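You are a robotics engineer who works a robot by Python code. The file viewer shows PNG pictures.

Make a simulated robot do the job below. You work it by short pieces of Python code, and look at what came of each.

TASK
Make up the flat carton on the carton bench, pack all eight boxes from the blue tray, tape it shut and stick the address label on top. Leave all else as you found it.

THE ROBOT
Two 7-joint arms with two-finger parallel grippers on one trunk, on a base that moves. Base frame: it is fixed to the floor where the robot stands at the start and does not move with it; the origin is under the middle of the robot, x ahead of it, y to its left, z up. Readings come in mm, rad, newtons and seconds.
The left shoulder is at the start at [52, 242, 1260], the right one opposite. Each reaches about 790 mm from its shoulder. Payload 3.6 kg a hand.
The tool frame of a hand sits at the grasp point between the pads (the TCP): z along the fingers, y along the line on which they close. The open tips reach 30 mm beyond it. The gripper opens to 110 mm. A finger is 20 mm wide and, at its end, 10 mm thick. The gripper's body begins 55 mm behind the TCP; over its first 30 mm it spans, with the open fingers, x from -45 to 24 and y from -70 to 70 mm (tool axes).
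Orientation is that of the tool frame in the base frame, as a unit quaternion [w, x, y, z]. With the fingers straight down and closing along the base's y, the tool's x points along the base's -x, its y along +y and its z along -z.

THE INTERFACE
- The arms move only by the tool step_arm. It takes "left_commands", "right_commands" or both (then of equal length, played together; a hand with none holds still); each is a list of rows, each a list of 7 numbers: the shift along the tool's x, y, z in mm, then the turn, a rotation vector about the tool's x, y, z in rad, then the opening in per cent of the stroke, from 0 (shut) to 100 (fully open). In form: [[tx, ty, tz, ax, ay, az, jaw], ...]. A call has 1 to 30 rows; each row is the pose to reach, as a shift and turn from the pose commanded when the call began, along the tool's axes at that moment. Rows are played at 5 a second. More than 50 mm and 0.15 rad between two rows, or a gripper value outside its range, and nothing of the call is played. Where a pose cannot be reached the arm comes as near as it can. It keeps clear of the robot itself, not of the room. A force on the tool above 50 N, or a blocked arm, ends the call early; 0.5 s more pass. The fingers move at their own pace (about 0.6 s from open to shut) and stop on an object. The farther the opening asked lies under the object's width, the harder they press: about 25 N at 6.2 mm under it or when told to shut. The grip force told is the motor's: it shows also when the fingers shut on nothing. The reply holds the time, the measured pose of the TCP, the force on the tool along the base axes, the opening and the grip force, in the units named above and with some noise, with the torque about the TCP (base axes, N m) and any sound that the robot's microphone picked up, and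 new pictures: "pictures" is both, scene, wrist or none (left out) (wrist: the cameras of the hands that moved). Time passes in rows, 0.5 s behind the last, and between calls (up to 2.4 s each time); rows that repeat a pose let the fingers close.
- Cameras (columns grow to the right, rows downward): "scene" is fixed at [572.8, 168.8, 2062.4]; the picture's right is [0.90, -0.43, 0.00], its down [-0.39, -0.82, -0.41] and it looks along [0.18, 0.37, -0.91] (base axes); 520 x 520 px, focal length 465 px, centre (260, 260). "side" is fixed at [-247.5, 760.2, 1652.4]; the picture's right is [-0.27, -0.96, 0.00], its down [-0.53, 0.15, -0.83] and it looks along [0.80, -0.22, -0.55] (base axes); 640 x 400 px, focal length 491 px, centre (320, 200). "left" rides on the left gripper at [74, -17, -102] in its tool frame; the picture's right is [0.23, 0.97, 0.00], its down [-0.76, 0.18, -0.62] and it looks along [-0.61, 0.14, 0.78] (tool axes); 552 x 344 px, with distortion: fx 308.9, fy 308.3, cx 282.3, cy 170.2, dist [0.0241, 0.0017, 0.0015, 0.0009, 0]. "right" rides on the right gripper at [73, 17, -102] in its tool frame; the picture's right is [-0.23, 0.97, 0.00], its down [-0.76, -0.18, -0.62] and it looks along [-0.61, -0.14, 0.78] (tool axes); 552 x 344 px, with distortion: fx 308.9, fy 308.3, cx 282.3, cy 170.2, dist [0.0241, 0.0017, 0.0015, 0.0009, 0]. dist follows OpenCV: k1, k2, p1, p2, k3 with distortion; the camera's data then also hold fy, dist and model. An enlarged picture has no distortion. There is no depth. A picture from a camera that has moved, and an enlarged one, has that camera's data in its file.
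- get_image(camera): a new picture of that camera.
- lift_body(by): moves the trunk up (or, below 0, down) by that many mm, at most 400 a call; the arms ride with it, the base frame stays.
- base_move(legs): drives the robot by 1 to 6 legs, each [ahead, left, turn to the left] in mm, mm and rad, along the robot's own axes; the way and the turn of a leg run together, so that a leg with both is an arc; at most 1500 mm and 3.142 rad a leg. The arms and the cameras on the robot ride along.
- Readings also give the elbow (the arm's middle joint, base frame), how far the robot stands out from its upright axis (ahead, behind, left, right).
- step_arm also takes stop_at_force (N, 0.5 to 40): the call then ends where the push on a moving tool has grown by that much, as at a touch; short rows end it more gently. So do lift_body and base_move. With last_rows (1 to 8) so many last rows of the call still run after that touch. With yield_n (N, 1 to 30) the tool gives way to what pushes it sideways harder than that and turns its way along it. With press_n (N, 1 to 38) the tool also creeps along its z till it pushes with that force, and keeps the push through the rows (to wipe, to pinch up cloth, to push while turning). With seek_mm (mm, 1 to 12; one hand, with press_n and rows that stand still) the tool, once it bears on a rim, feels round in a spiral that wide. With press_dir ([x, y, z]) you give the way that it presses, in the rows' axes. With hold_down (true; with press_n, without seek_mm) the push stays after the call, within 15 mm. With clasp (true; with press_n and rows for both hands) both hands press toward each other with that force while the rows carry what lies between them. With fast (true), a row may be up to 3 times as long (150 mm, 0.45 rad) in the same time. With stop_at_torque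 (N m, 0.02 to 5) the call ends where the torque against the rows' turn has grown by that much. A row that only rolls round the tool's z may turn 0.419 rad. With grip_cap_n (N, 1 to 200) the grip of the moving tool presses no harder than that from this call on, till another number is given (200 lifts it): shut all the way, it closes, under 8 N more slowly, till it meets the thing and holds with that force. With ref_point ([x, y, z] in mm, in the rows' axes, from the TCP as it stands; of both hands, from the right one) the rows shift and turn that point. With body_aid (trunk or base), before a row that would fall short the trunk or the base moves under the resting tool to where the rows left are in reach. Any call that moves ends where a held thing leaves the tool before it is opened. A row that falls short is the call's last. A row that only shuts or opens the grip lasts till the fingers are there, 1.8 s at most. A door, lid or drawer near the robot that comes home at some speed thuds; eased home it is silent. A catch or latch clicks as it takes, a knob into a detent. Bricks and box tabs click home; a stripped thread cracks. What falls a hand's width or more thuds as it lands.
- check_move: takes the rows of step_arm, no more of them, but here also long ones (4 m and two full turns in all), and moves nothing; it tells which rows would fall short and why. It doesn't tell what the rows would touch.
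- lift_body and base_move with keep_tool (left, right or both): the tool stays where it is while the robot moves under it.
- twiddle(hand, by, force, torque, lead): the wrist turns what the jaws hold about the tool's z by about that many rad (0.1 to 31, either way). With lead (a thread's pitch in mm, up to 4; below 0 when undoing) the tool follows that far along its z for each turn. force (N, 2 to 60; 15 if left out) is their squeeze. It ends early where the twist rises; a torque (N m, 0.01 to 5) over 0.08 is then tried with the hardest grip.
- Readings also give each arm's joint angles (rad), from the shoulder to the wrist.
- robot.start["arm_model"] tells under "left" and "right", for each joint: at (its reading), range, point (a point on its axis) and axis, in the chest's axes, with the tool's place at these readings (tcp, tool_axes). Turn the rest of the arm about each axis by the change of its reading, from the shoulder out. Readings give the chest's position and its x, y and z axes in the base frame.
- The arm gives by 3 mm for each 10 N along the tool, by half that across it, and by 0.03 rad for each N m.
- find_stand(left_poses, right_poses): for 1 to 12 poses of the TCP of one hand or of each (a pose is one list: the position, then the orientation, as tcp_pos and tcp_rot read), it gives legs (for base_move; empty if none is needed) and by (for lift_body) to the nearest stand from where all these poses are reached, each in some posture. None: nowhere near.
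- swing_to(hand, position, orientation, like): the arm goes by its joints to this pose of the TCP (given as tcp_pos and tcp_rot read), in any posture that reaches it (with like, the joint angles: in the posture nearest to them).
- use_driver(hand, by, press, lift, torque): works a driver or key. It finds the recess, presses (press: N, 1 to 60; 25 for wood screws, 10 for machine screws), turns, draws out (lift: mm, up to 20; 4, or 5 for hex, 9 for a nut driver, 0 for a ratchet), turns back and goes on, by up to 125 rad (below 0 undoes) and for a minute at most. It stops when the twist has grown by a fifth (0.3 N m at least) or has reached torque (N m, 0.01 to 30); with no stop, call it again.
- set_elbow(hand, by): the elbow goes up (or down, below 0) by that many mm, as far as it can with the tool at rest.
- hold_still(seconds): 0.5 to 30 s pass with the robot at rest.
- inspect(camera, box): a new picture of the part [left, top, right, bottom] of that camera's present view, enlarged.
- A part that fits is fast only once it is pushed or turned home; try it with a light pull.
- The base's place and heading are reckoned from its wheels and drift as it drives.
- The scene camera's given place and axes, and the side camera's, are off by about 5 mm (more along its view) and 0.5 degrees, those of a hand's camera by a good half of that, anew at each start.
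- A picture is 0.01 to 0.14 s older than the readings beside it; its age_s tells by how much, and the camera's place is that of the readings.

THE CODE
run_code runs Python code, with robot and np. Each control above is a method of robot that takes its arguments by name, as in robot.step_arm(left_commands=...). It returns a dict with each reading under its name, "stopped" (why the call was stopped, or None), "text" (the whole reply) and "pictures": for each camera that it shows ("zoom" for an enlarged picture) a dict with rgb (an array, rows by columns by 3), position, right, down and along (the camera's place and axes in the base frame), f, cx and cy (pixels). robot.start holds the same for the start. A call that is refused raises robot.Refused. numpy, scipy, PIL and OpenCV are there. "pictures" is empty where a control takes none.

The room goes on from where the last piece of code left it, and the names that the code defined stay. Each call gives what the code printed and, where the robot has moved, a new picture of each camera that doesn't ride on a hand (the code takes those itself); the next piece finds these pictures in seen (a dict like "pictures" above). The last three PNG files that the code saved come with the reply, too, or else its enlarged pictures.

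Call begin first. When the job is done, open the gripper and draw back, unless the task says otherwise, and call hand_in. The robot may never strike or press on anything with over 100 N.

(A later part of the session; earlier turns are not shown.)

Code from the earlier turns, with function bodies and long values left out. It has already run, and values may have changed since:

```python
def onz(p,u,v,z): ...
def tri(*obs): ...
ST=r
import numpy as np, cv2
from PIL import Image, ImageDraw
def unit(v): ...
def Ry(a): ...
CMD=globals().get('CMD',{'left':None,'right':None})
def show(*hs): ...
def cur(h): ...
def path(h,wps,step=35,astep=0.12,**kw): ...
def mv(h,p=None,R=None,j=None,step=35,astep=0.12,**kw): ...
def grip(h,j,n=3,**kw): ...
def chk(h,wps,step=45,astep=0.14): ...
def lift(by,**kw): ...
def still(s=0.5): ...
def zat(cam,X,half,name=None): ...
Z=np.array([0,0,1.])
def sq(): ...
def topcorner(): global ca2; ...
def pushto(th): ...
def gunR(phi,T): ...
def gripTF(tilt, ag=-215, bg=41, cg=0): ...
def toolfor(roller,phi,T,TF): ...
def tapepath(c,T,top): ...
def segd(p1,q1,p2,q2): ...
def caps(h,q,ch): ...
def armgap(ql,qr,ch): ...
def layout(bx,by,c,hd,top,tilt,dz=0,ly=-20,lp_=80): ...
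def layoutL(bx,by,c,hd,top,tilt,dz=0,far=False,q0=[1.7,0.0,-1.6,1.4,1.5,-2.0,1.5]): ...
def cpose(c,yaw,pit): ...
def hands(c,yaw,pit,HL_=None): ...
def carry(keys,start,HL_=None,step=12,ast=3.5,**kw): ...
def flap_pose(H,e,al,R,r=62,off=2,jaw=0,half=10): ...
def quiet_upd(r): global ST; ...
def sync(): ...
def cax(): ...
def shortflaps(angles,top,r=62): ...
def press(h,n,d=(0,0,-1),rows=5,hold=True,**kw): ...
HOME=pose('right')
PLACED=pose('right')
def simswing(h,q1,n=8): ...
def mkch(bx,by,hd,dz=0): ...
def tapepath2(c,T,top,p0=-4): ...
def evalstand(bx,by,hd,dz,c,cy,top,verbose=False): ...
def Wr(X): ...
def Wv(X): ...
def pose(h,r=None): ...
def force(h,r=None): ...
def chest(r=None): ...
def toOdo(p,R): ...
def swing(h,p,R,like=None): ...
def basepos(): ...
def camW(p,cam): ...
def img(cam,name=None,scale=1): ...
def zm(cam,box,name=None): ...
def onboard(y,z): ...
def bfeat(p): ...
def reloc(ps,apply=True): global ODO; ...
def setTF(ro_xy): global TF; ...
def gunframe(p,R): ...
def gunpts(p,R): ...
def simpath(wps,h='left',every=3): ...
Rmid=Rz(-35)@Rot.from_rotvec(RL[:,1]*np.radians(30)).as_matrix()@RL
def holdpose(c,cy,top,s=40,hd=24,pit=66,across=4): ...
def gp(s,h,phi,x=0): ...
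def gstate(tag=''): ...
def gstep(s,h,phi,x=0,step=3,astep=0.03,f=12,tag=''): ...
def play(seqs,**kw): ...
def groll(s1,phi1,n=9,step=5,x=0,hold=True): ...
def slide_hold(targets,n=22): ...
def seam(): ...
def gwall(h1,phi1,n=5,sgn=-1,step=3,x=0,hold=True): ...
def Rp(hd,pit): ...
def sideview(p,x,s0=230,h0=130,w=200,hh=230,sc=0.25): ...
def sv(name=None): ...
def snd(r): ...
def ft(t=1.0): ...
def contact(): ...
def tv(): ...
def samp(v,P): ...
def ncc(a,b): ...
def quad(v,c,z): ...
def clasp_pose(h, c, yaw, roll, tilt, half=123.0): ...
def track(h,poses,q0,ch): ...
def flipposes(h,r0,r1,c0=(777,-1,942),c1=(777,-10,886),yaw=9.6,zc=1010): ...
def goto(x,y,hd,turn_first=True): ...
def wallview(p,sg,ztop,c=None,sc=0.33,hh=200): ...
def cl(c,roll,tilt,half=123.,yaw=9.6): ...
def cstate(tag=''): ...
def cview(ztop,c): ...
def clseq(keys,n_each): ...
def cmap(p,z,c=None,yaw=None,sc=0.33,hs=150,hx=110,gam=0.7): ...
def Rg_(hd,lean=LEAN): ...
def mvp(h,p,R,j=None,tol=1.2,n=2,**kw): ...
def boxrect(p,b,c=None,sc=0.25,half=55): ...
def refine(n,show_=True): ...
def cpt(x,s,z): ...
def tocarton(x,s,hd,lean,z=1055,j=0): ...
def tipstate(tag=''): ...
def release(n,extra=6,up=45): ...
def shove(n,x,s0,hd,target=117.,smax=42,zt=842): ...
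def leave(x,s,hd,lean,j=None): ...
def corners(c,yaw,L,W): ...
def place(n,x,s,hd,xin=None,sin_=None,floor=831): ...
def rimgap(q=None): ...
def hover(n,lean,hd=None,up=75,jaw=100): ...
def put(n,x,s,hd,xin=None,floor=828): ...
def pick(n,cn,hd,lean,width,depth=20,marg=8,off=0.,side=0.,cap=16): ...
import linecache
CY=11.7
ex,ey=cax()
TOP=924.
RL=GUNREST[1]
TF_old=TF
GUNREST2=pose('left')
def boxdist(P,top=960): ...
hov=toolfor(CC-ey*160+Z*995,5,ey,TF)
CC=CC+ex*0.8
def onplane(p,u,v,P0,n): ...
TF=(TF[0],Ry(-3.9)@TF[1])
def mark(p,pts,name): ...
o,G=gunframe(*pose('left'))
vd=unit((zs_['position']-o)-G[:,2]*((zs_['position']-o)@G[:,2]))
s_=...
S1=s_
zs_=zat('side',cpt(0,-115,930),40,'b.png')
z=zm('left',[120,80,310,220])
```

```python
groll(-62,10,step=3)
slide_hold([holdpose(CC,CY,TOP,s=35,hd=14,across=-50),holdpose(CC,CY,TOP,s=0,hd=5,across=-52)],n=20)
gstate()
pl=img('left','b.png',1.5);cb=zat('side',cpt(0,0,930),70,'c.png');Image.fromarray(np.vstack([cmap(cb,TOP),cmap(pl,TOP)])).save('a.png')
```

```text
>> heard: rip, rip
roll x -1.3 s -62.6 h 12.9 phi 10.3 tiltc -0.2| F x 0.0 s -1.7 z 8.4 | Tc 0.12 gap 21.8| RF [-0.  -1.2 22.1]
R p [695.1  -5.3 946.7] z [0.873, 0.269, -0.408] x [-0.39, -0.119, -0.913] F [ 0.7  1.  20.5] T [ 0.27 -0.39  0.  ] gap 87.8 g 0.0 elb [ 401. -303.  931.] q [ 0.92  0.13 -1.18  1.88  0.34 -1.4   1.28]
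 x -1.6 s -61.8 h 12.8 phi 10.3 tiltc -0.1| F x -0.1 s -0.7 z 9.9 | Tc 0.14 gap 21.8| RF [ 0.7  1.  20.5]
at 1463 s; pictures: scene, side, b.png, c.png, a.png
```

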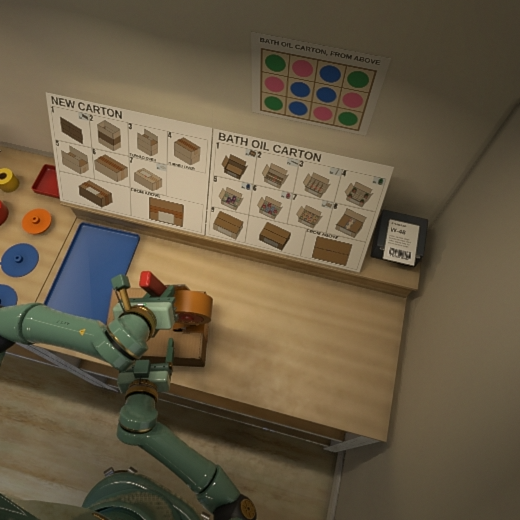

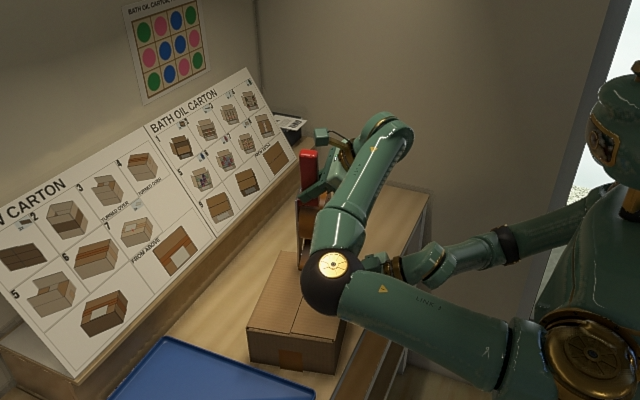

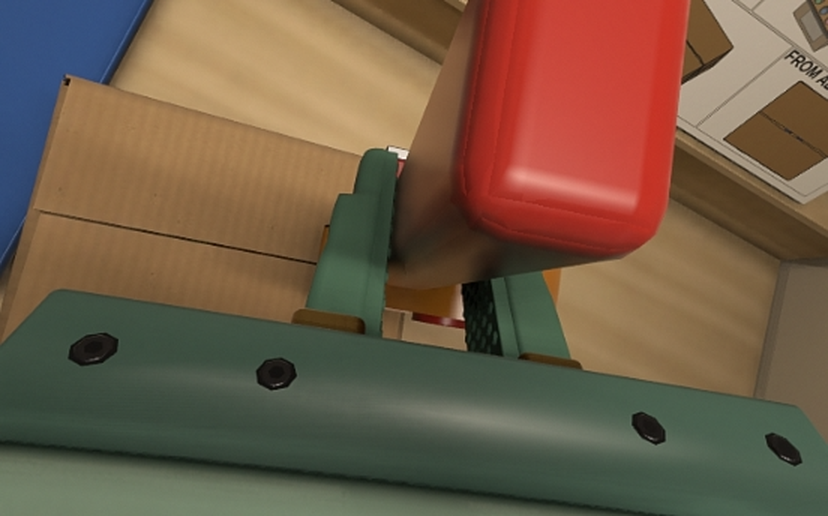

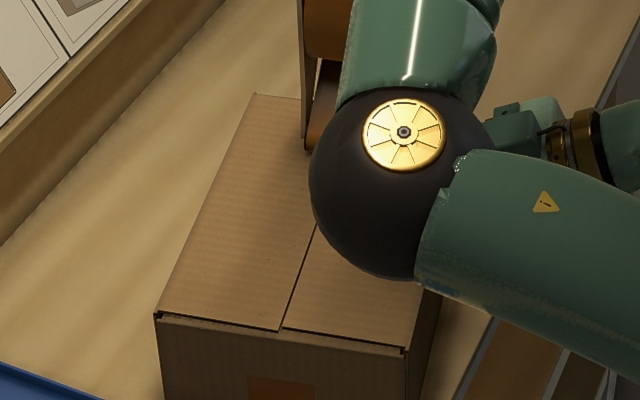

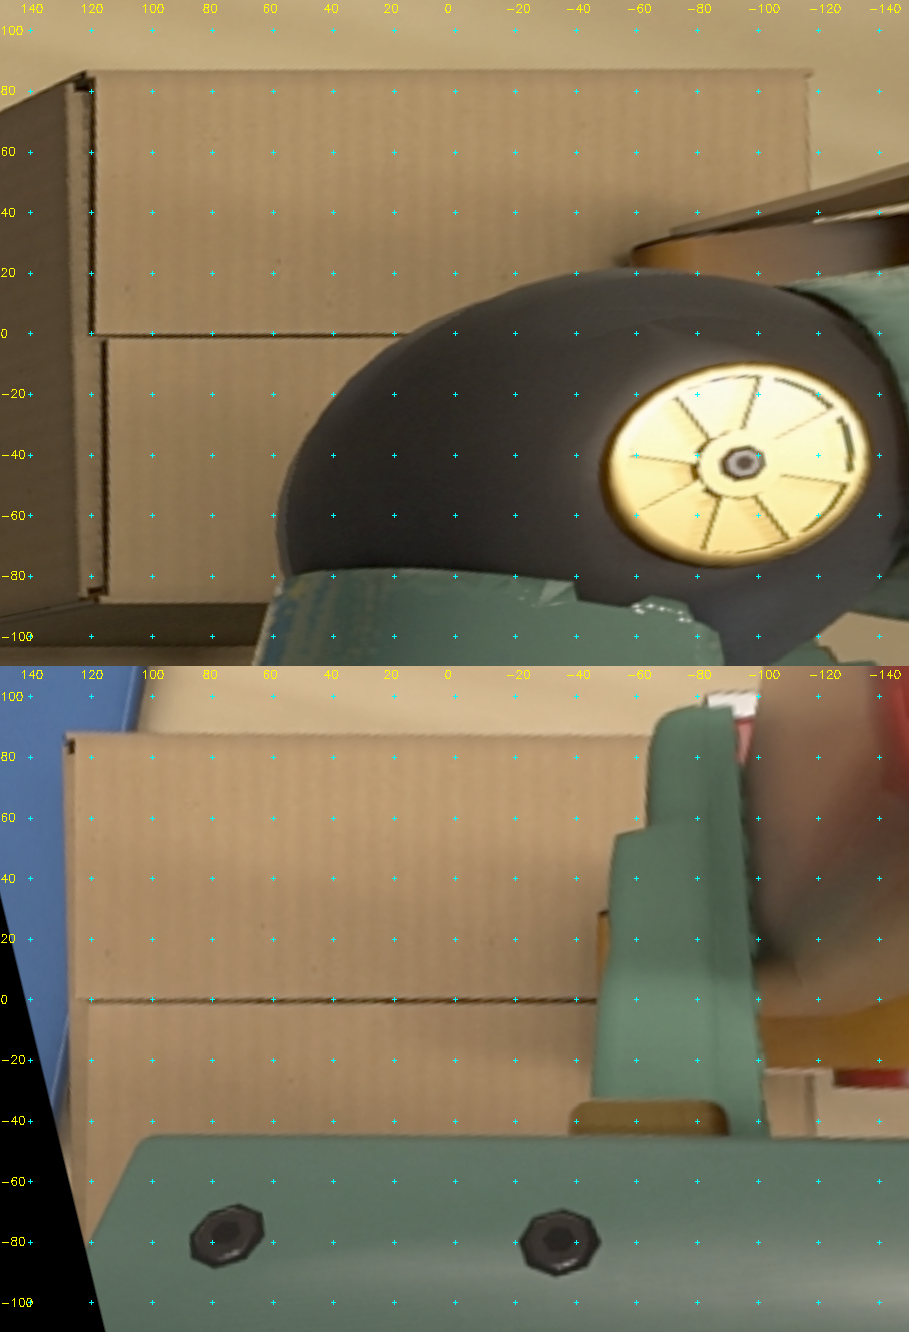

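```python
t=chk('left',[gp(20,13,15),gp(100,13,35),gp(126,12,48),gp(139,0,58),gp(139,-45,58),gp(139,-45,32)]);print(t)
if 'short' not in t:
    groll(20,15,x=-0.5);still(0.5);gstate()
    groll(103,35,n=7.5,step=4,x=-0.5);still(0.5);gstate();show()
zat('scene',cpt(0,0,920),60,'a.png');img('left','c.png',1.5);
```

```text
every row is in reach
  >> heard: rip, rip
roll x 1.1 s 19.4 h 13.5 phi 15.2 tiltc 0.0| F x -1.0 s -1.3 z 9.7 | Tc 0.36 gap 21.8| RF [ 0.5  0.7 19.7]
 x 1.3 s 19.5 h 13.5 phi 15.3 tiltc -0.1| F x -0.4 s -0.8 z 10.6 | Tc 0.32 gap 21.8| RF [-0.  -0.3 19.7]
  >> heard: rip, rip, rip
  >> heard: rip
roll x -1.3 s 101.6 h 13.5 phi 35.2 tiltc 0.2| F x -0.3 s -0.7 z 8.9 | Tc 0.66 gap 21.8| RF [ 0.3 -0.3 21.3]
 x -1.4 s 101.4 h 13.5 phi 35.2 tiltc 0.2| F x -0.5 s -1.0 z 9.1 | Tc 0.70 gap 21.8| RF [ 0.2 -0.5 19.9]
L p [ 724.9  203.4 1126. ] z [0.786, -0.243, -0.568] x [0.594, 0.55, 0.587] F [-0.3 -1.   5.2] T [-0.7  -0.07 -0.02] gap 21.8 g 24.0 elb [ 470.  501. 1142.] q [ 1.45  1.34 -0.93  2.37  1.45 -1.53 -0.95]
R p [695.3  -5.4 946.7] z [0.871, 0.268, -0.411] x [-0.393, -0.121, -0.911] F [ 0.2 -0.5 19.9] T [ 0.33 -0.39  0.  ] gap 87.7 g 0.1 elb [ 402. -304.  930.] q [ 0.92  0.13 -1.18  1.88  0.34 -1.4   1.28]
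at 1478 s; pictures: scene, side, a.png, c.png
```

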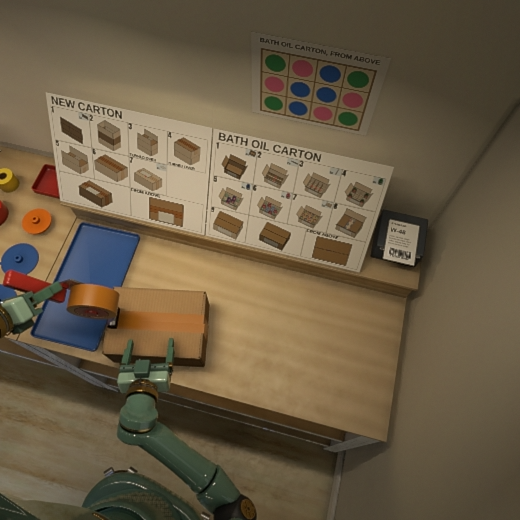

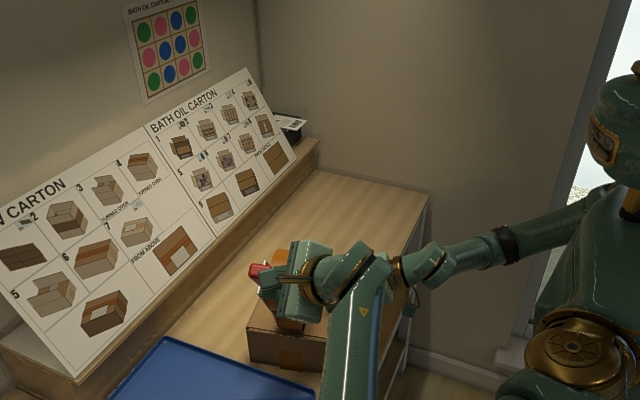

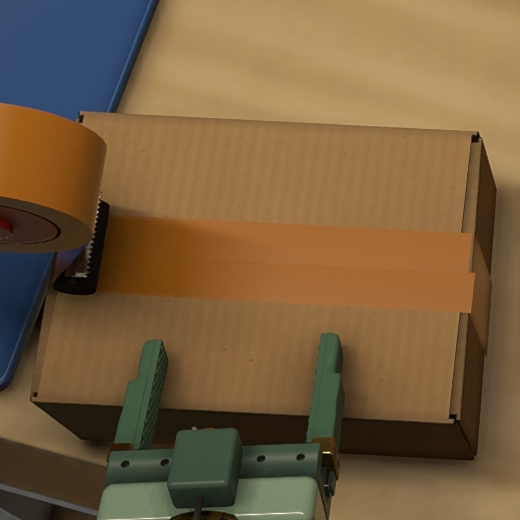

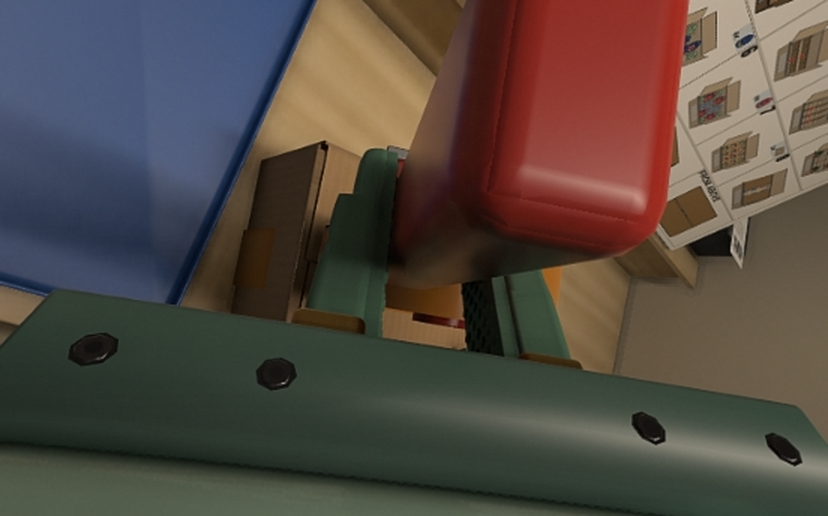

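```python
sync()
steps=[(111,13,41),(119,12.5,46),(125,11,50),(130,7.5,54),(132,2.5,57),(132,-4.5,60),(132,-11,60)]
for s,h,phi in steps:
    r=gstep(s,h,phi,x=-0.5,step=2.5,astep=0.02,f=9)
    if r['stopped'] or np.linalg.norm(force('left')+Z*3.9)>12: break
show('left');img('left','c.png',1.5);
```

```text
>> heard: rip
111,13,41 x -1.2 s 111.4 h 14.0 phi 41.1 tiltc 0.1| F x 0.2 s -0.2 z 7.7 | Tc 0.64 gap 21.8| RF [-0.4  0.5 20.2]
119,12.5,46 x 0.1 s 121.4 h 12.1 phi 45.9 tiltc -0.5| F x 0.0 s -0.2 z 7.8 | Tc 0.70 gap 21.8| RF [ 0.3 -0.7 19.8]
125,11,50 x 0.0 s 132.8 h 4.6 phi 48.1 tiltc 0.0| F x 0.3 s 1.5 z 0.6 | Tc -0.35 gap 21.8| RF [ 0.5  1.2 20.8]
130,7.5,54 x -0.1 s 134.8 h 2.1 phi 52.9 tiltc 0.0| F x -0.1 s 0.2 z -0.8 | Tc -0.37 gap 21.8| RF [-0.1  0.2 20.3]
132,2.5,57 x -1.0 s 136.3 h -3.1 phi 55.8 tiltc 0.1| F x -0.9 s -0.7 z 0.2 | Tc -0.37 gap 21.8| RF [-0.2  0.6 20.6]
132,-4.5,60 x -0.0 s 138.2 h -10.1 phi 58.6 tiltc -0.2| F x -0.3 s -0.4 z 0.2 | Tc -0.39 gap 21.8| RF [-0.6  0.1 21.8]
132,-11,60 x 0.8 s 138.2 h -15.9 phi 58.5 tiltc -0.4| F x -0.3 s -0.2 z -0.7 | Tc -0.36 gap 21.8| RF [-1.1 -0.4 20.9]
L p [ 705.4  305.3 1043.7] z [0.827, -0.434, -0.357] x [0.553, 0.741, 0.381] F [-0.3 -0.3 -4.6] T [0.34 0.13 0.02] gap 21.8 g 25.2 elb [ 318.  544. 1179.] q [ 1.43  1.88 -1.48  2.34  0.64 -0.3  -0.92]
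at 1493 s; pictures: scene, side, c.png
```

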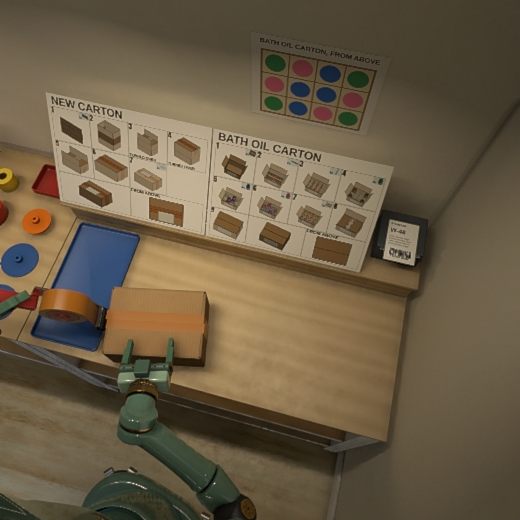

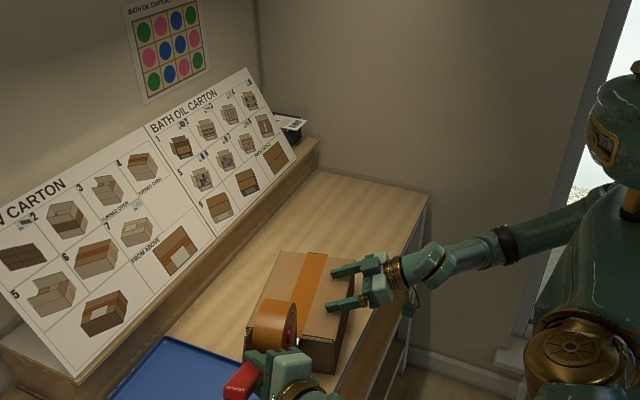

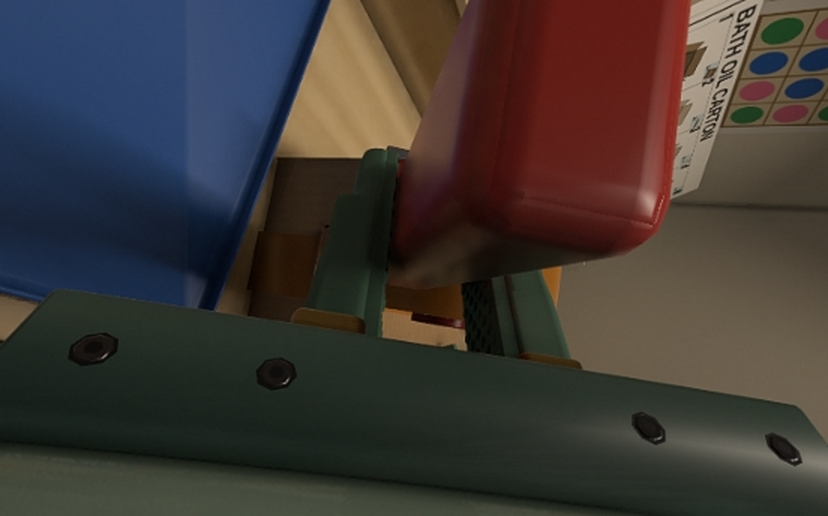

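```python
gwall(-6,60,n=6,x=-0.5)
gwall(-45,60,n=6,x=-0.5)
show();zat('scene',cpt(0,110,900),45,'a.png');img('left','c.png',1.5);
```

```text
>> heard: rip
wall x -0.2 s 134.0 h -11.9 phi 58.8 tiltc 0.1| F x -0.7 s 6.1 z 0.1 | Tc -1.08 gap 22.1| RF [-0.3  0.4 19.6]
  >> heard: rip, rip
wall x 0.7 s 132.5 h -46.2 phi 59.8 tiltc 0.4| F x -1.0 s 7.3 z 0.8 | Tc -1.13 gap 22.6| RF [-0.  -0.6 20.6]
L p [ 705.1  302.2 1010. ] z [0.83, -0.43, -0.354] x [0.545, 0.758, 0.358] F [-2.5  7.  -3.1] T [1.11 0.22 0.14] gap 22.6 g 25.2 elb [ 324.  543. 1156.] q [ 1.63  1.85 -1.77  2.33  0.36 -0.31 -0.72]
R p [695.4  -4.4 946.4] z [0.873, 0.266, -0.41] x [-0.392, -0.12, -0.912] F [-0.  -0.6 20.6] T [ 0.35 -0.44  0.02] gap 87.7 g 0.1 elb [ 402. -304.  930.] q [ 0.92  0.13 -1.18  1.88  0.34 -1.4   1.28]
at 1499 s; pictures: scene, side, a.png, c.png
```

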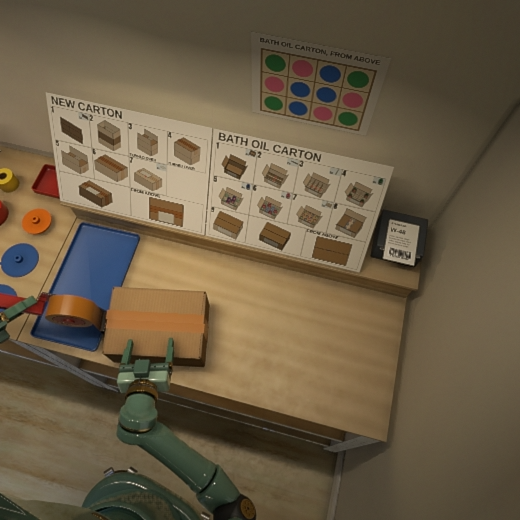

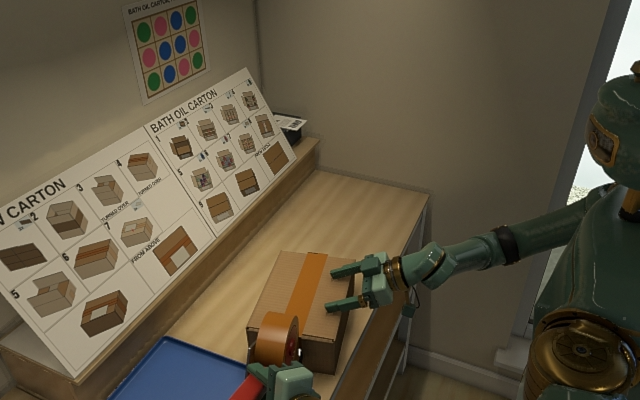

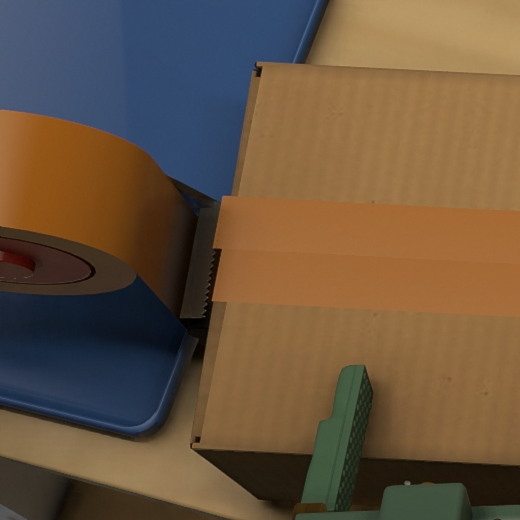

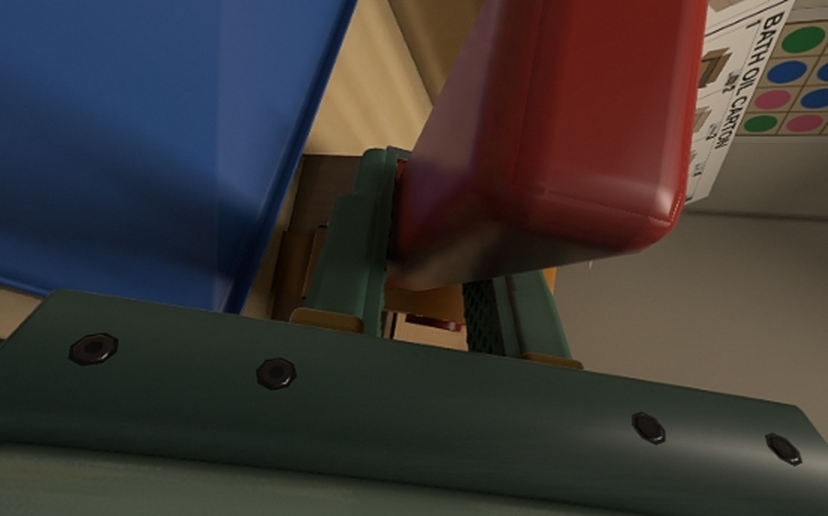

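```python
sync()
gstep(146,-47,58,x=-0.5,f=12,step=2);still(0.5);gstate();sync()
t=chk('left',[gp(146,-48,45),gp(146,-48,33),gp(128,-48,33)]);print(t)
gstep(146,-48,45,x=-0.5,f=6);gstep(145,-48,33,x=-0.5,f=6)
cut=False
for s in (140,137,134,131,128,126):
    r=gstep(s,-48,33,x=-0.5,f=8)
    if 'snap' in r['text']: cut=True;break
    F,T,r=ft(0.8);print('   Fs',round(F@ey,1),'Tx',round(T@ex,2))
    if 'snap' in r['text']: cut=True;break
    if r['stopped'] or F@ey>5: break
print(cut)
```

```text
146,-47,58 x -1.7 s 139.1 h -39.7 phi 59.7 tiltc -0.3| F x 0.1 s -0.3 z 0.0 | Tc -0.38 gap 22.5| RF [-0.3  0.1 20.5]
 x -3.0 s 139.1 h -40.1 phi 59.7 tiltc -0.3| F x -0.3 s -0.1 z -0.5 | Tc -0.36 gap 22.5| RF [ 0.4 -0.7 21.1]
every row is in reach
146,-48,45 x -0.2 s 145.4 h -47.7 phi 45.0 tiltc 0.3| F x 0.4 s -0.1 z -0.6 | Tc -0.32 gap 22.2| RF [ 0.4 -0.3 20.8]
145,-48,33 x 0.5 s 141.5 h -47.6 phi 33.4 tiltc 0.3| F x 0.3 s 0.1 z -0.9 | Tc -0.31 gap 22.2| RF [ 0.3  1.2 21. ]
140,-48,33 x -0.2 s 141.4 h -47.9 phi 33.0 tiltc 0.4| F x 0.4 s -0.7 z -1.1 | Tc -0.26 gap 22.2| RF [ 0.   0.3 21.1]
   Fs -0.3 Tx 0.28
137,-48,33 x -0.4 s 140.4 h -47.2 phi 32.7 tiltc 0.4| F x -0.3 s 0.3 z -0.8 | Tc -0.42 gap 22.2| RF [ 0.5  0.5 20.5]
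   Fs 1.1 Tx 0.53
  >> heard: snap
134,-48,33 x 0.2 s 140.2 h -48.1 phi 32.4 tiltc 0.3| F x -0.4 s 2.8 z 0.2 | Tc -0.69 gap 22.2| RF [-0.7 -0.1 21.4]
True
at 1512 s; pictures: scene, side
```

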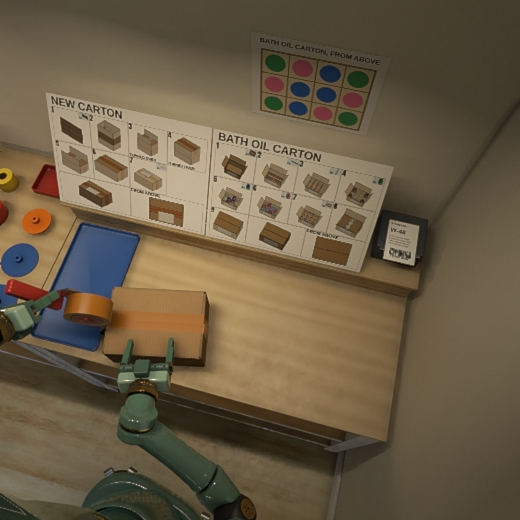

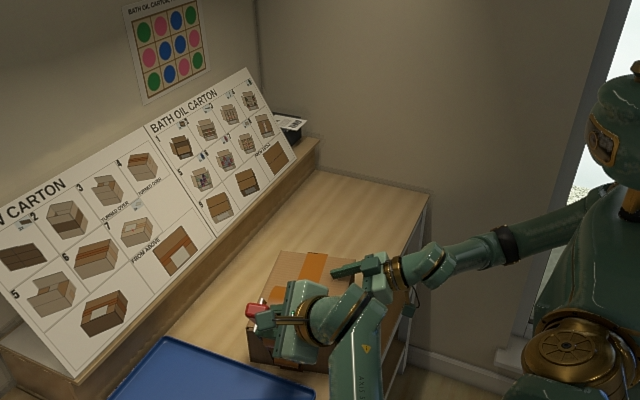

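```python
gstep(148,-47,34,x=-0.5,f=6);gstep(175,-40,36,x=-0.5,f=5,step=6)
z=img('left','c.png',1.5)
CMD['right']=None;p,R=cur('right')
w=[(p+Z*30,R,80),(np.array([620,-120,990.]),Rp(15,58),80),(np.array([570,-250,940.]),Rp(5,50),80),(np.array([510,-370,790.]),Rp(0,45),80)]
print(chk('right',w))
r=path('right',w[:2],step=20,stop_at_force=25);r=path('right',w[2:],step=30,stop_at_force=10);show('right')
wL=[(*gp(175,10,34,0),0),(*gp(160,70,25,0),0),(*gp(0,75,10,0),0),(*hov,0)]
print(chk('left',wL))
r=path('left',wL,step=20,astep=0.06,stop_at_force=6)
cb=zat('side',cpt(0,30,900),65,'a.png');cz=zat('scene',cpt(0,0,900),65,'b.png')
```

```text
148,-47,34 x 0.3 s 147.7 h -45.0 phi 34.1 tiltc 0.2| F x -0.1 s 0.5 z -0.8 | Tc -0.28 gap 22.2| RF [ 1.4 -0.4 20.7]
175,-40,36 x -0.2 s 176.4 h -39.3 phi 35.8 tiltc 0.2| F x -0.1 s -0.4 z -0.1 | Tc -0.30 gap 22.2| RF [-0.7  0.2 21.1]
every row is in reach
  !! right off by 8.3 mm 0.033 rad
R p [ 505.9 -373.   790.7] z [0.689, -0.014, -0.724] x [-0.725, -0.012, -0.689] F [ 0.3 -0.3 -0.6] T [ 0.02 -0.01  0.  ] gap 87.7 g 0.1 elb [ 140. -520. 1030.] q [ 0.15  1.23 -0.7   2.23  0.37 -0.89  1.28]
every row is in reach
at 1559 s; pictures: scene, side, c.png, a.png, b.png
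```

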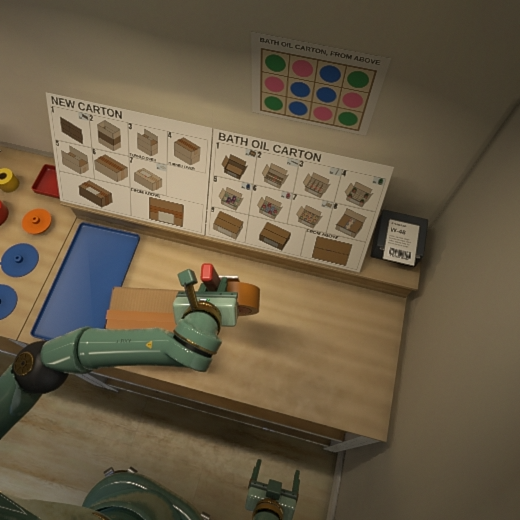

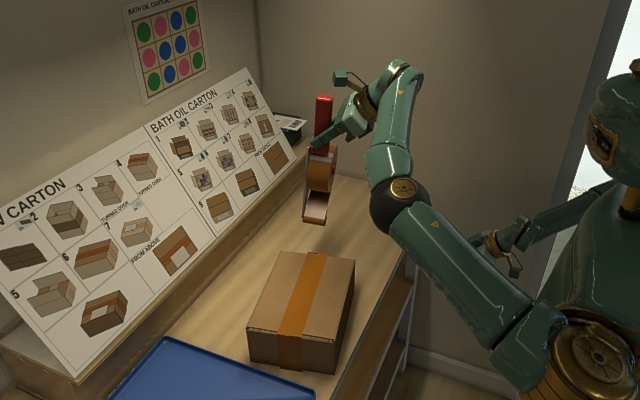

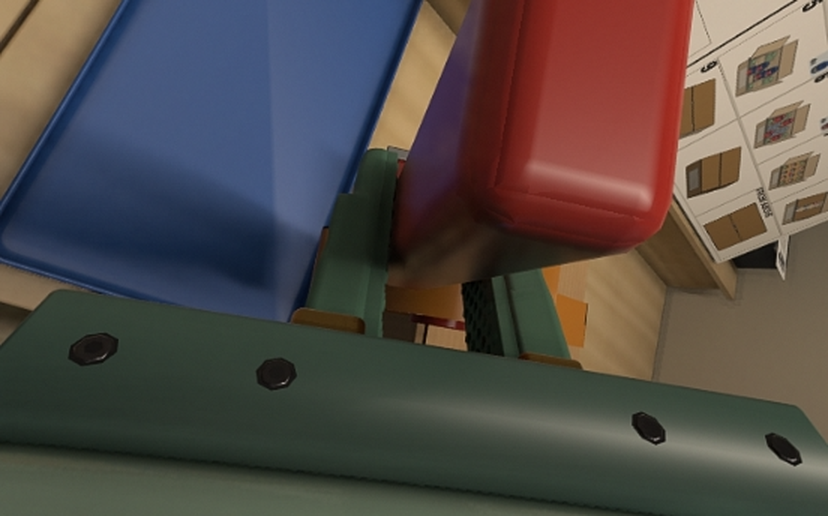

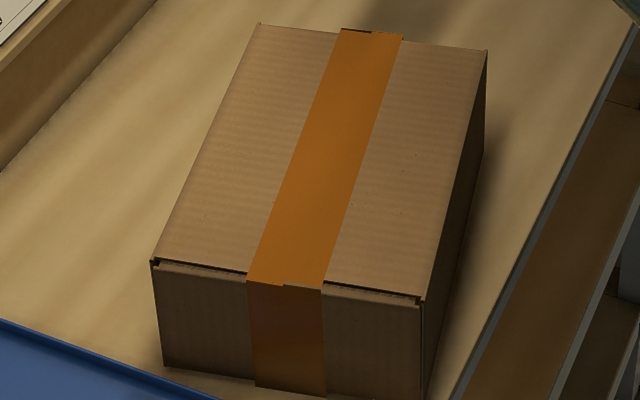

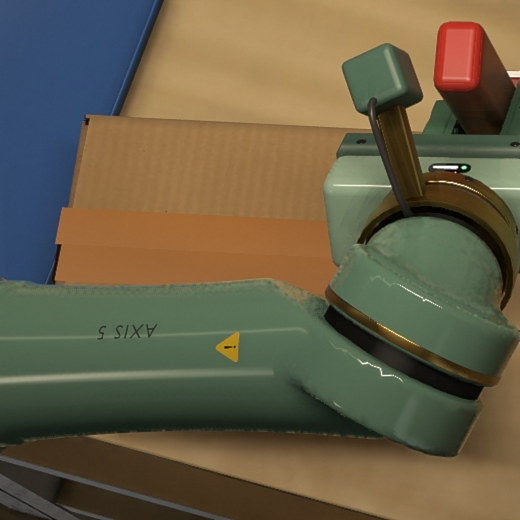

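```python
G0=RL@TF_old[1].T;RLn=G0@TF[1];print(G0[:,2],RLn[:,2])
pg=GUNREST2[0]
w=[(np.array([690,-165,1130.]),Rmid,0),(pg+[-15,10,160],RLn,0),(pg+[0,0,60],RLn,0)]
simpath(w,every=5);t=chk('left',w+[(pg,RLn,0)]);print(t)
if 'short' not in t:
    path('left',w,step=22,astep=0.07);still(0.5);show('left')
    r=mvp('left',pg+Z*25,RLn,0,step=8,stop_at_force=4)
    zat('side',[770,-330,880],50,'a.png')
    r=mv('left',pg-Z*5,RLn,0,step=2,stop_at_force=3.5);show('left');print(ft(1)[:2])
```

```text
[ 0. -0.  1.] [ 0.43 -0.54 -0.72]
0 0 [ 2.   -0.21 -1.31  0.87  1.55 -2.17 -0.91] box 39 zmin 978 ymin -253 xmax 854
5 0 [ 2.01 -0.3  -1.25  0.68  1.85 -2.36 -0.43] box 65 zmin 957 ymin -276 xmax 832
10 0 [ 2.   -0.25 -1.24  0.7   2.18 -2.43  0.09] box 110 zmin 957 ymin -300 xmax 809
15 0 [ 1.93 -0.09 -1.24  0.96  2.35 -2.26  0.54] box 131 zmin 974 ymin -353 xmax 782
20 0 [ 1.74 -0.01 -1.22  1.26  1.87 -1.79  0.77] box 118 zmin 974 ymin -421 xmax 810
25 0 [ 1.54 -0.05 -1.31  1.37  1.22 -1.42  1.15] box 109 zmin 980 ymin -456 xmax 839
every row is in reach
L p [ 714.2 -272.6  915.2] z [0.426, -0.538, -0.727] x [-0.461, 0.562, -0.686] F [-0.3  0.4 -3.7] T [0.21 0.27 0.02] gap 22.2 g 24.7 elb [ 570.  107. 1042.] q [ 1.34 -0.09 -1.33  1.2   0.99 -1.21  0.99]
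STOPPED stopped in row 15 (left hand): the force on the tool changed by as much as was asked; the 
L p [ 715.2 -270.8  855.7] z [0.44, -0.551, -0.709] x [-0.447, 0.55, -0.705] F [-0.6  0.1 -2.4] T [0.02 0.03 0.01] gap 22.2 g 24.9 elb [ 555.  108. 1014.] q [ 1.24 -0.1  -1.38  1.11  0.84 -1.04  0.95]
(array([ 1.02,  0.35, -2.2 ]), array([-0.28, -0.04,  0.06]))
at 1576 s; pictures: scene, side, a.png
```

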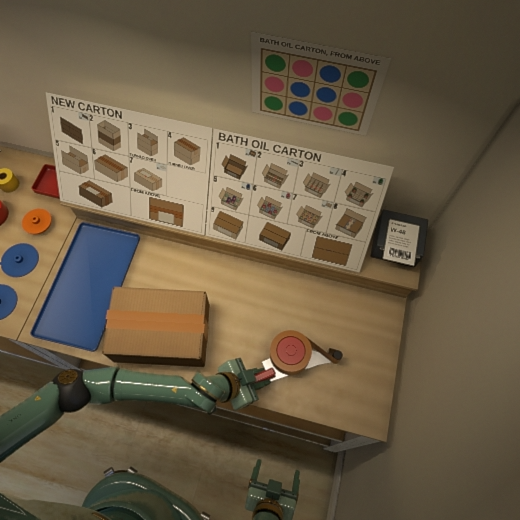

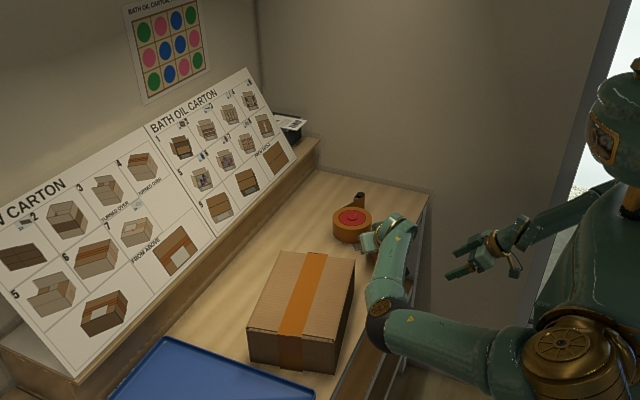

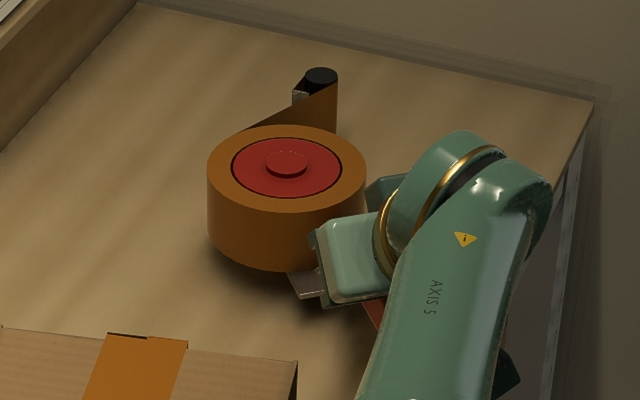

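```python
p,R=cur('left');r=mv('left',p-Z*2,R,0,step=1,stop_at_force=5);print(ft(0.7)[:2])
grip('left',55,n=5);show('left')
p,R=cur('left')
r=path('left',[(p-R[:,2]*50,R,55),(p-R[:,2]*60+[-20,0,120],R,55)],step=15,stop_at_force=6)
r=path('left',[(np.array([660,0,1080.]),Rp(-35,35),60),(np.array([640,300,1050.]),Rp(0,25),100)],step=35);show('left')
gz4=zat('scene',[770,-330,870],62,'a.png')
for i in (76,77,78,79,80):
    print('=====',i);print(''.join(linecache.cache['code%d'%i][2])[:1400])
print(HOME,PLACED)
```

```text
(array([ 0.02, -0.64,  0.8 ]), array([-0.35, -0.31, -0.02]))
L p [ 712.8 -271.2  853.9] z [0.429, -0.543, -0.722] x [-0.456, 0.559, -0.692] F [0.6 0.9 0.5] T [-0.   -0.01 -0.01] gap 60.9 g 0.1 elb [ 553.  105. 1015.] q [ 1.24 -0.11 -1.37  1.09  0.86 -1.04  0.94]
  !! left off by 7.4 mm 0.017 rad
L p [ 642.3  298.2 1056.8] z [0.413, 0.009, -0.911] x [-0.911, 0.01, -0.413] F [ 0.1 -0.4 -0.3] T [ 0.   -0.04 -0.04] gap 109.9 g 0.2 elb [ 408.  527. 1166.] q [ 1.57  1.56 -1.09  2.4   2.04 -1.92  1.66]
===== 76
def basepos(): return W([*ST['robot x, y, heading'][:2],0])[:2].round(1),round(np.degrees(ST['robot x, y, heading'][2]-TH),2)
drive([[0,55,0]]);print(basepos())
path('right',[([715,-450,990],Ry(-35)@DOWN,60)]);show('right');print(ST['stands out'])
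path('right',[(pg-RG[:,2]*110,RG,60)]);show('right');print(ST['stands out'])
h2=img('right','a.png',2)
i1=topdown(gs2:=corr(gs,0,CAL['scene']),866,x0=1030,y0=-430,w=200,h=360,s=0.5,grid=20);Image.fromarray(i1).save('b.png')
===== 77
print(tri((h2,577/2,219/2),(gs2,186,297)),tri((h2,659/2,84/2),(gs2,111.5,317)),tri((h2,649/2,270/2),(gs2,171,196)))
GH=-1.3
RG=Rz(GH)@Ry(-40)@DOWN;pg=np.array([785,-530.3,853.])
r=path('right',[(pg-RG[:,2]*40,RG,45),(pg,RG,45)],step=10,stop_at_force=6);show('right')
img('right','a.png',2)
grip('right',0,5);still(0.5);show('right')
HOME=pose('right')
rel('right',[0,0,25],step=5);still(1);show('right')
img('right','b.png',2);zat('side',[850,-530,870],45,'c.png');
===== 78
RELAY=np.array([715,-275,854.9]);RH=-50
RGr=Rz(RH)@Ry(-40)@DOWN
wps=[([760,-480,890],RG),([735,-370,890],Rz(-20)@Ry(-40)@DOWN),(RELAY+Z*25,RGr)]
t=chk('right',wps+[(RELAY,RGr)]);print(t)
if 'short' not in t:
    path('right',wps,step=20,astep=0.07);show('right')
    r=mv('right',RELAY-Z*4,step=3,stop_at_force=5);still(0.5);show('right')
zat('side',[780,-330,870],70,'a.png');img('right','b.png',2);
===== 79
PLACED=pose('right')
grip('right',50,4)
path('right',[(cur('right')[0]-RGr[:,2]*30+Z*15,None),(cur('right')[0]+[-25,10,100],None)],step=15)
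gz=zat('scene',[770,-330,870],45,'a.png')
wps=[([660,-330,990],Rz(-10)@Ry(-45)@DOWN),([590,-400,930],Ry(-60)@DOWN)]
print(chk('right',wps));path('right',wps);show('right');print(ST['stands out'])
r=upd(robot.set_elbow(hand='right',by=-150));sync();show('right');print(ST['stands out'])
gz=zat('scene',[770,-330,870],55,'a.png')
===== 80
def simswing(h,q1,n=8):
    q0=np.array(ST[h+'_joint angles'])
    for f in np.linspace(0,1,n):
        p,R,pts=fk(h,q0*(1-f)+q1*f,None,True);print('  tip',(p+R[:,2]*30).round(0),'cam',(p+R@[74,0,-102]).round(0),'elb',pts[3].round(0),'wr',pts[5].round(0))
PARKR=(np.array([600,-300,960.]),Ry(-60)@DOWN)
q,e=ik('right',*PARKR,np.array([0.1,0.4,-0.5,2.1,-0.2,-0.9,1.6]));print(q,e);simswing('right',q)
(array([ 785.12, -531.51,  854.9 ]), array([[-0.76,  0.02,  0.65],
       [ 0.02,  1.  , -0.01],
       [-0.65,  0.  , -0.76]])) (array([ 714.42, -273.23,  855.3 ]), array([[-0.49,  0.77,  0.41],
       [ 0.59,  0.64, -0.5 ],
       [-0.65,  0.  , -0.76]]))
at 1591 s; pictures: scene, side, a.png
```

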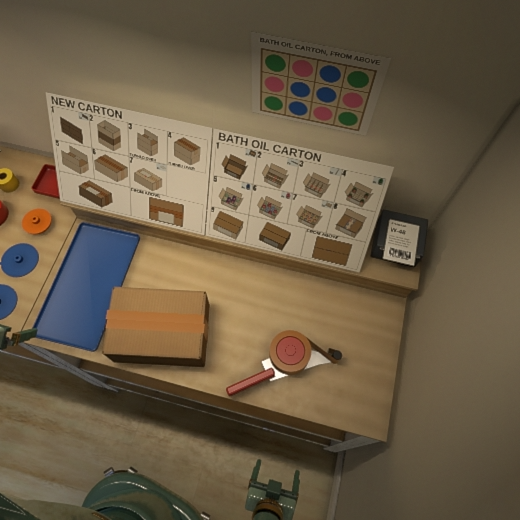

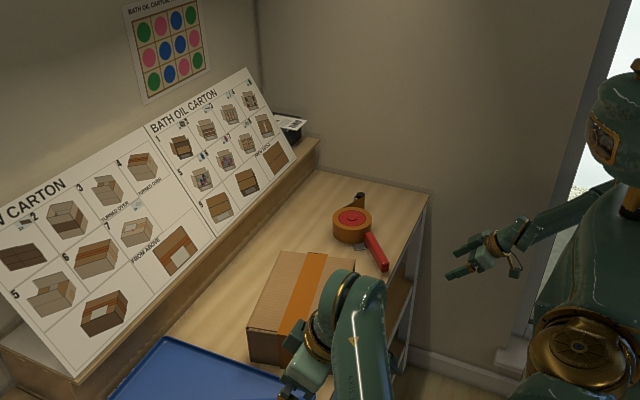

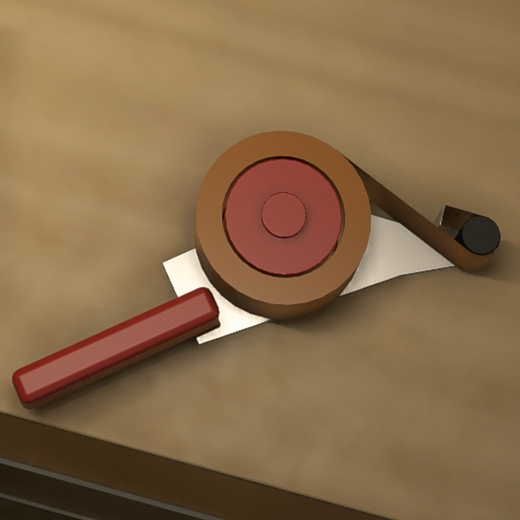

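```python
la=zm('scene',[365,200,440,275],'a.png');lb=zm('side',[262,100,326,152],'b.png')
print(la['rgb'].shape,lb['rgb'].shape)
```

```text
(520, 520, 3) (400, 640, 3)
at 1591 s; pictures: a.png, b.png
```

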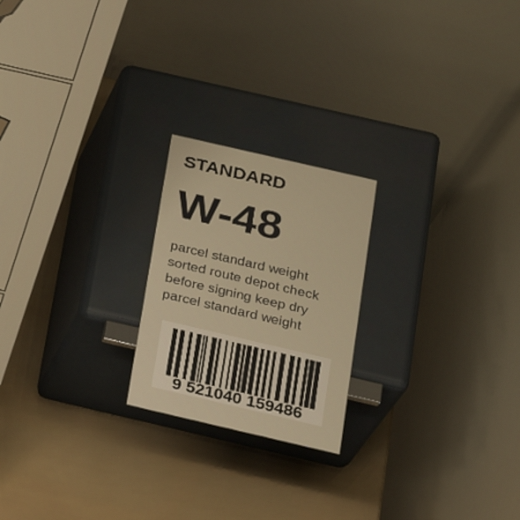

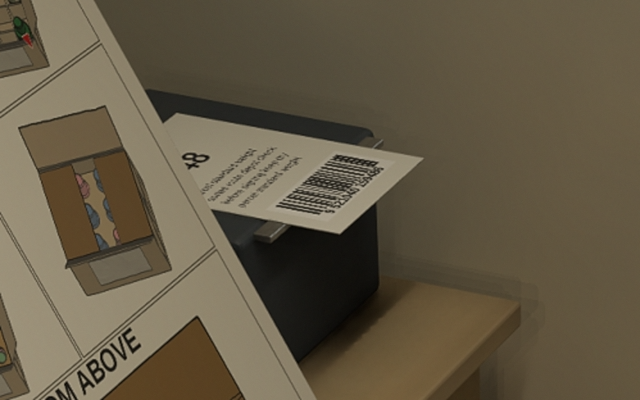

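```python
for n,(a,b) in dict(frontL=((127,404),(339,234)),frontR=((341,454),(424,157)),backR=((377,180),(176,114)),barL=((103,340),(272,238)),barR=((380,403),(383,141))).items(): print(n,tri((la,*a),(lb,*b)))
zL=1003
for uv in((127,404),(341,454),(377,180),(172,134)): print(onz(la,*uv,zL))
print('box top',[onz(la,*uv,1000).round() for uv in((85,312),(407,385),(440,135),(125,65))])
```

```text
frontL (array([1048.02, -504.13, 1014.75]), [0.1, 0.1])
frontR (array([1047.91, -580.43, 1015.3 ]), [0.0, 0.0])
backR (array([1162.28, -579.95, 1014.71]), [0.2, 0.2])
barL (array([1071.34, -492.1 , 1014.04]), [0.2, 0.2])
barR (array([1072.37, -592.02, 1013.3 ]), [0.2, 0.2])
[1054.2  -506.11 1003.  ]
[1054.34 -583.41 1003.  ]
[1169.9  -582.75 1003.  ]
[1169.73 -505.84 1003.  ]
box top [array([1089., -486., 1000.]), array([1090., -604., 1000.]), array([1197., -604., 1000.]), array([1197., -485., 1000.])]
at 1591 s; pictures: none, as the robot has not moved
```

```python
w=[(np.array([520,-330,860.]),Rp(0,45),80),(np.array([570,-290,960.]),Rp(0,45),80)]
print(chk('right',w));path('right',w,step=30,stop_at_force=10)
lift(100);print(chest()[0].round())
goto(250,55,0);show();print(chest()[0].round())
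w=[(np.array([740,-230,1060.]),Rp(50,30),100),(np.array([790,-240,990.]),Rp(100,35),100)]
print(chk('right',w))
```

```text
every row is in reach
[ 204.   10. 1259.]
(array([252.5,  55.6]), np.float64(0.09)) None
L p [ 646.3  436.6 1158.7] z [0.401, 0.104, -0.91] x [-0.889, -0.198, -0.414] F [-0.1 -1.   1. ] T [0.   0.   0.01] gap 109.9 g 0.1 elb [ 370.  603. 1249.] q [ 1.18  1.44 -0.78  2.3   2.03 -2.01  1.68]
R p [ 710.8 -150.9 1056.8] z [0.675, 0.146, -0.724] x [-0.702, -0.178, -0.69] F [-0.7 -0.3  0.3] T [ 0.    0.01 -0.02] gap 87.7 g 0.0 elb [ 442. -423. 1106.] q [ 0.74  0.91 -0.76  2.36  1.13 -1.74  1.38]
[ 285.   57. 1259.]
every row is in reach
at 1604 s; pictures: scene, side
```

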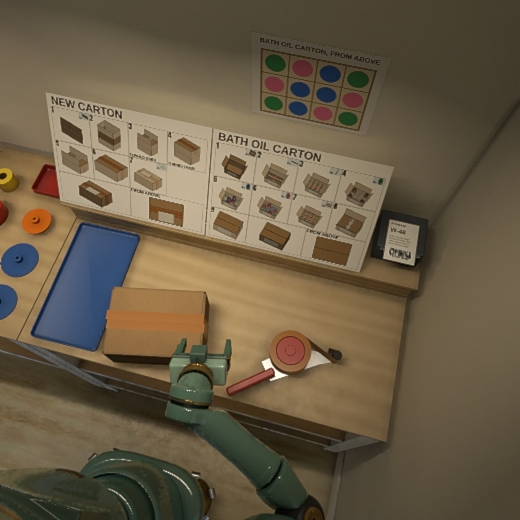

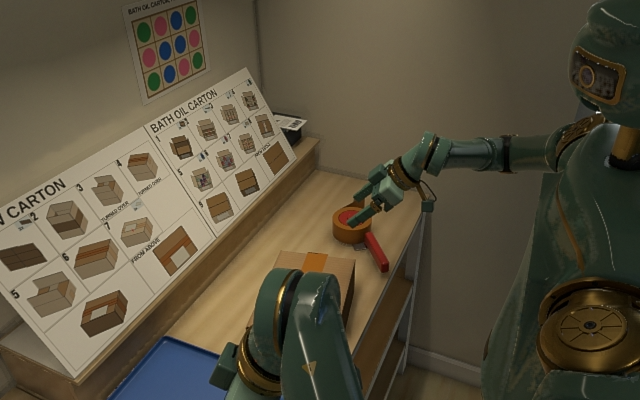

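```python
still(0.5);reloc([zm('right',[150,90,430,230]),zm('right',[0,120,200,270])])
w=[(np.array([750,-230,1040.]),Rp(50,25),100),(np.array([800,-220,985.]),Rp(100,15),100)]
print(chk('right',w));r=path('right',w,step=30);still(0.5);show('right')
pr=img('right','b.png',1.5);Image.fromarray(wallview(pr,-1,TOP,sc=0.25,hh=130)).save('a.png')
```

```text
reloc n 483 shift at bench [-0.45 -0.22 -0.41] res 0.16
every row is in reach
R p [ 800.4 -218.7  983.9] z [-0.043, 0.256, -0.966] x [0.166, -0.951, -0.259] F [-0.3  0.1 -0.6] T [ 0.02 -0.01  0.02] gap 109.8 g 0.0 elb [ 531. -359. 1134.] q [ 1.1   0.65 -0.86  1.25  2.   -2.07 -0.62]
at 1608 s; pictures: scene, side, b.png, a.png
```

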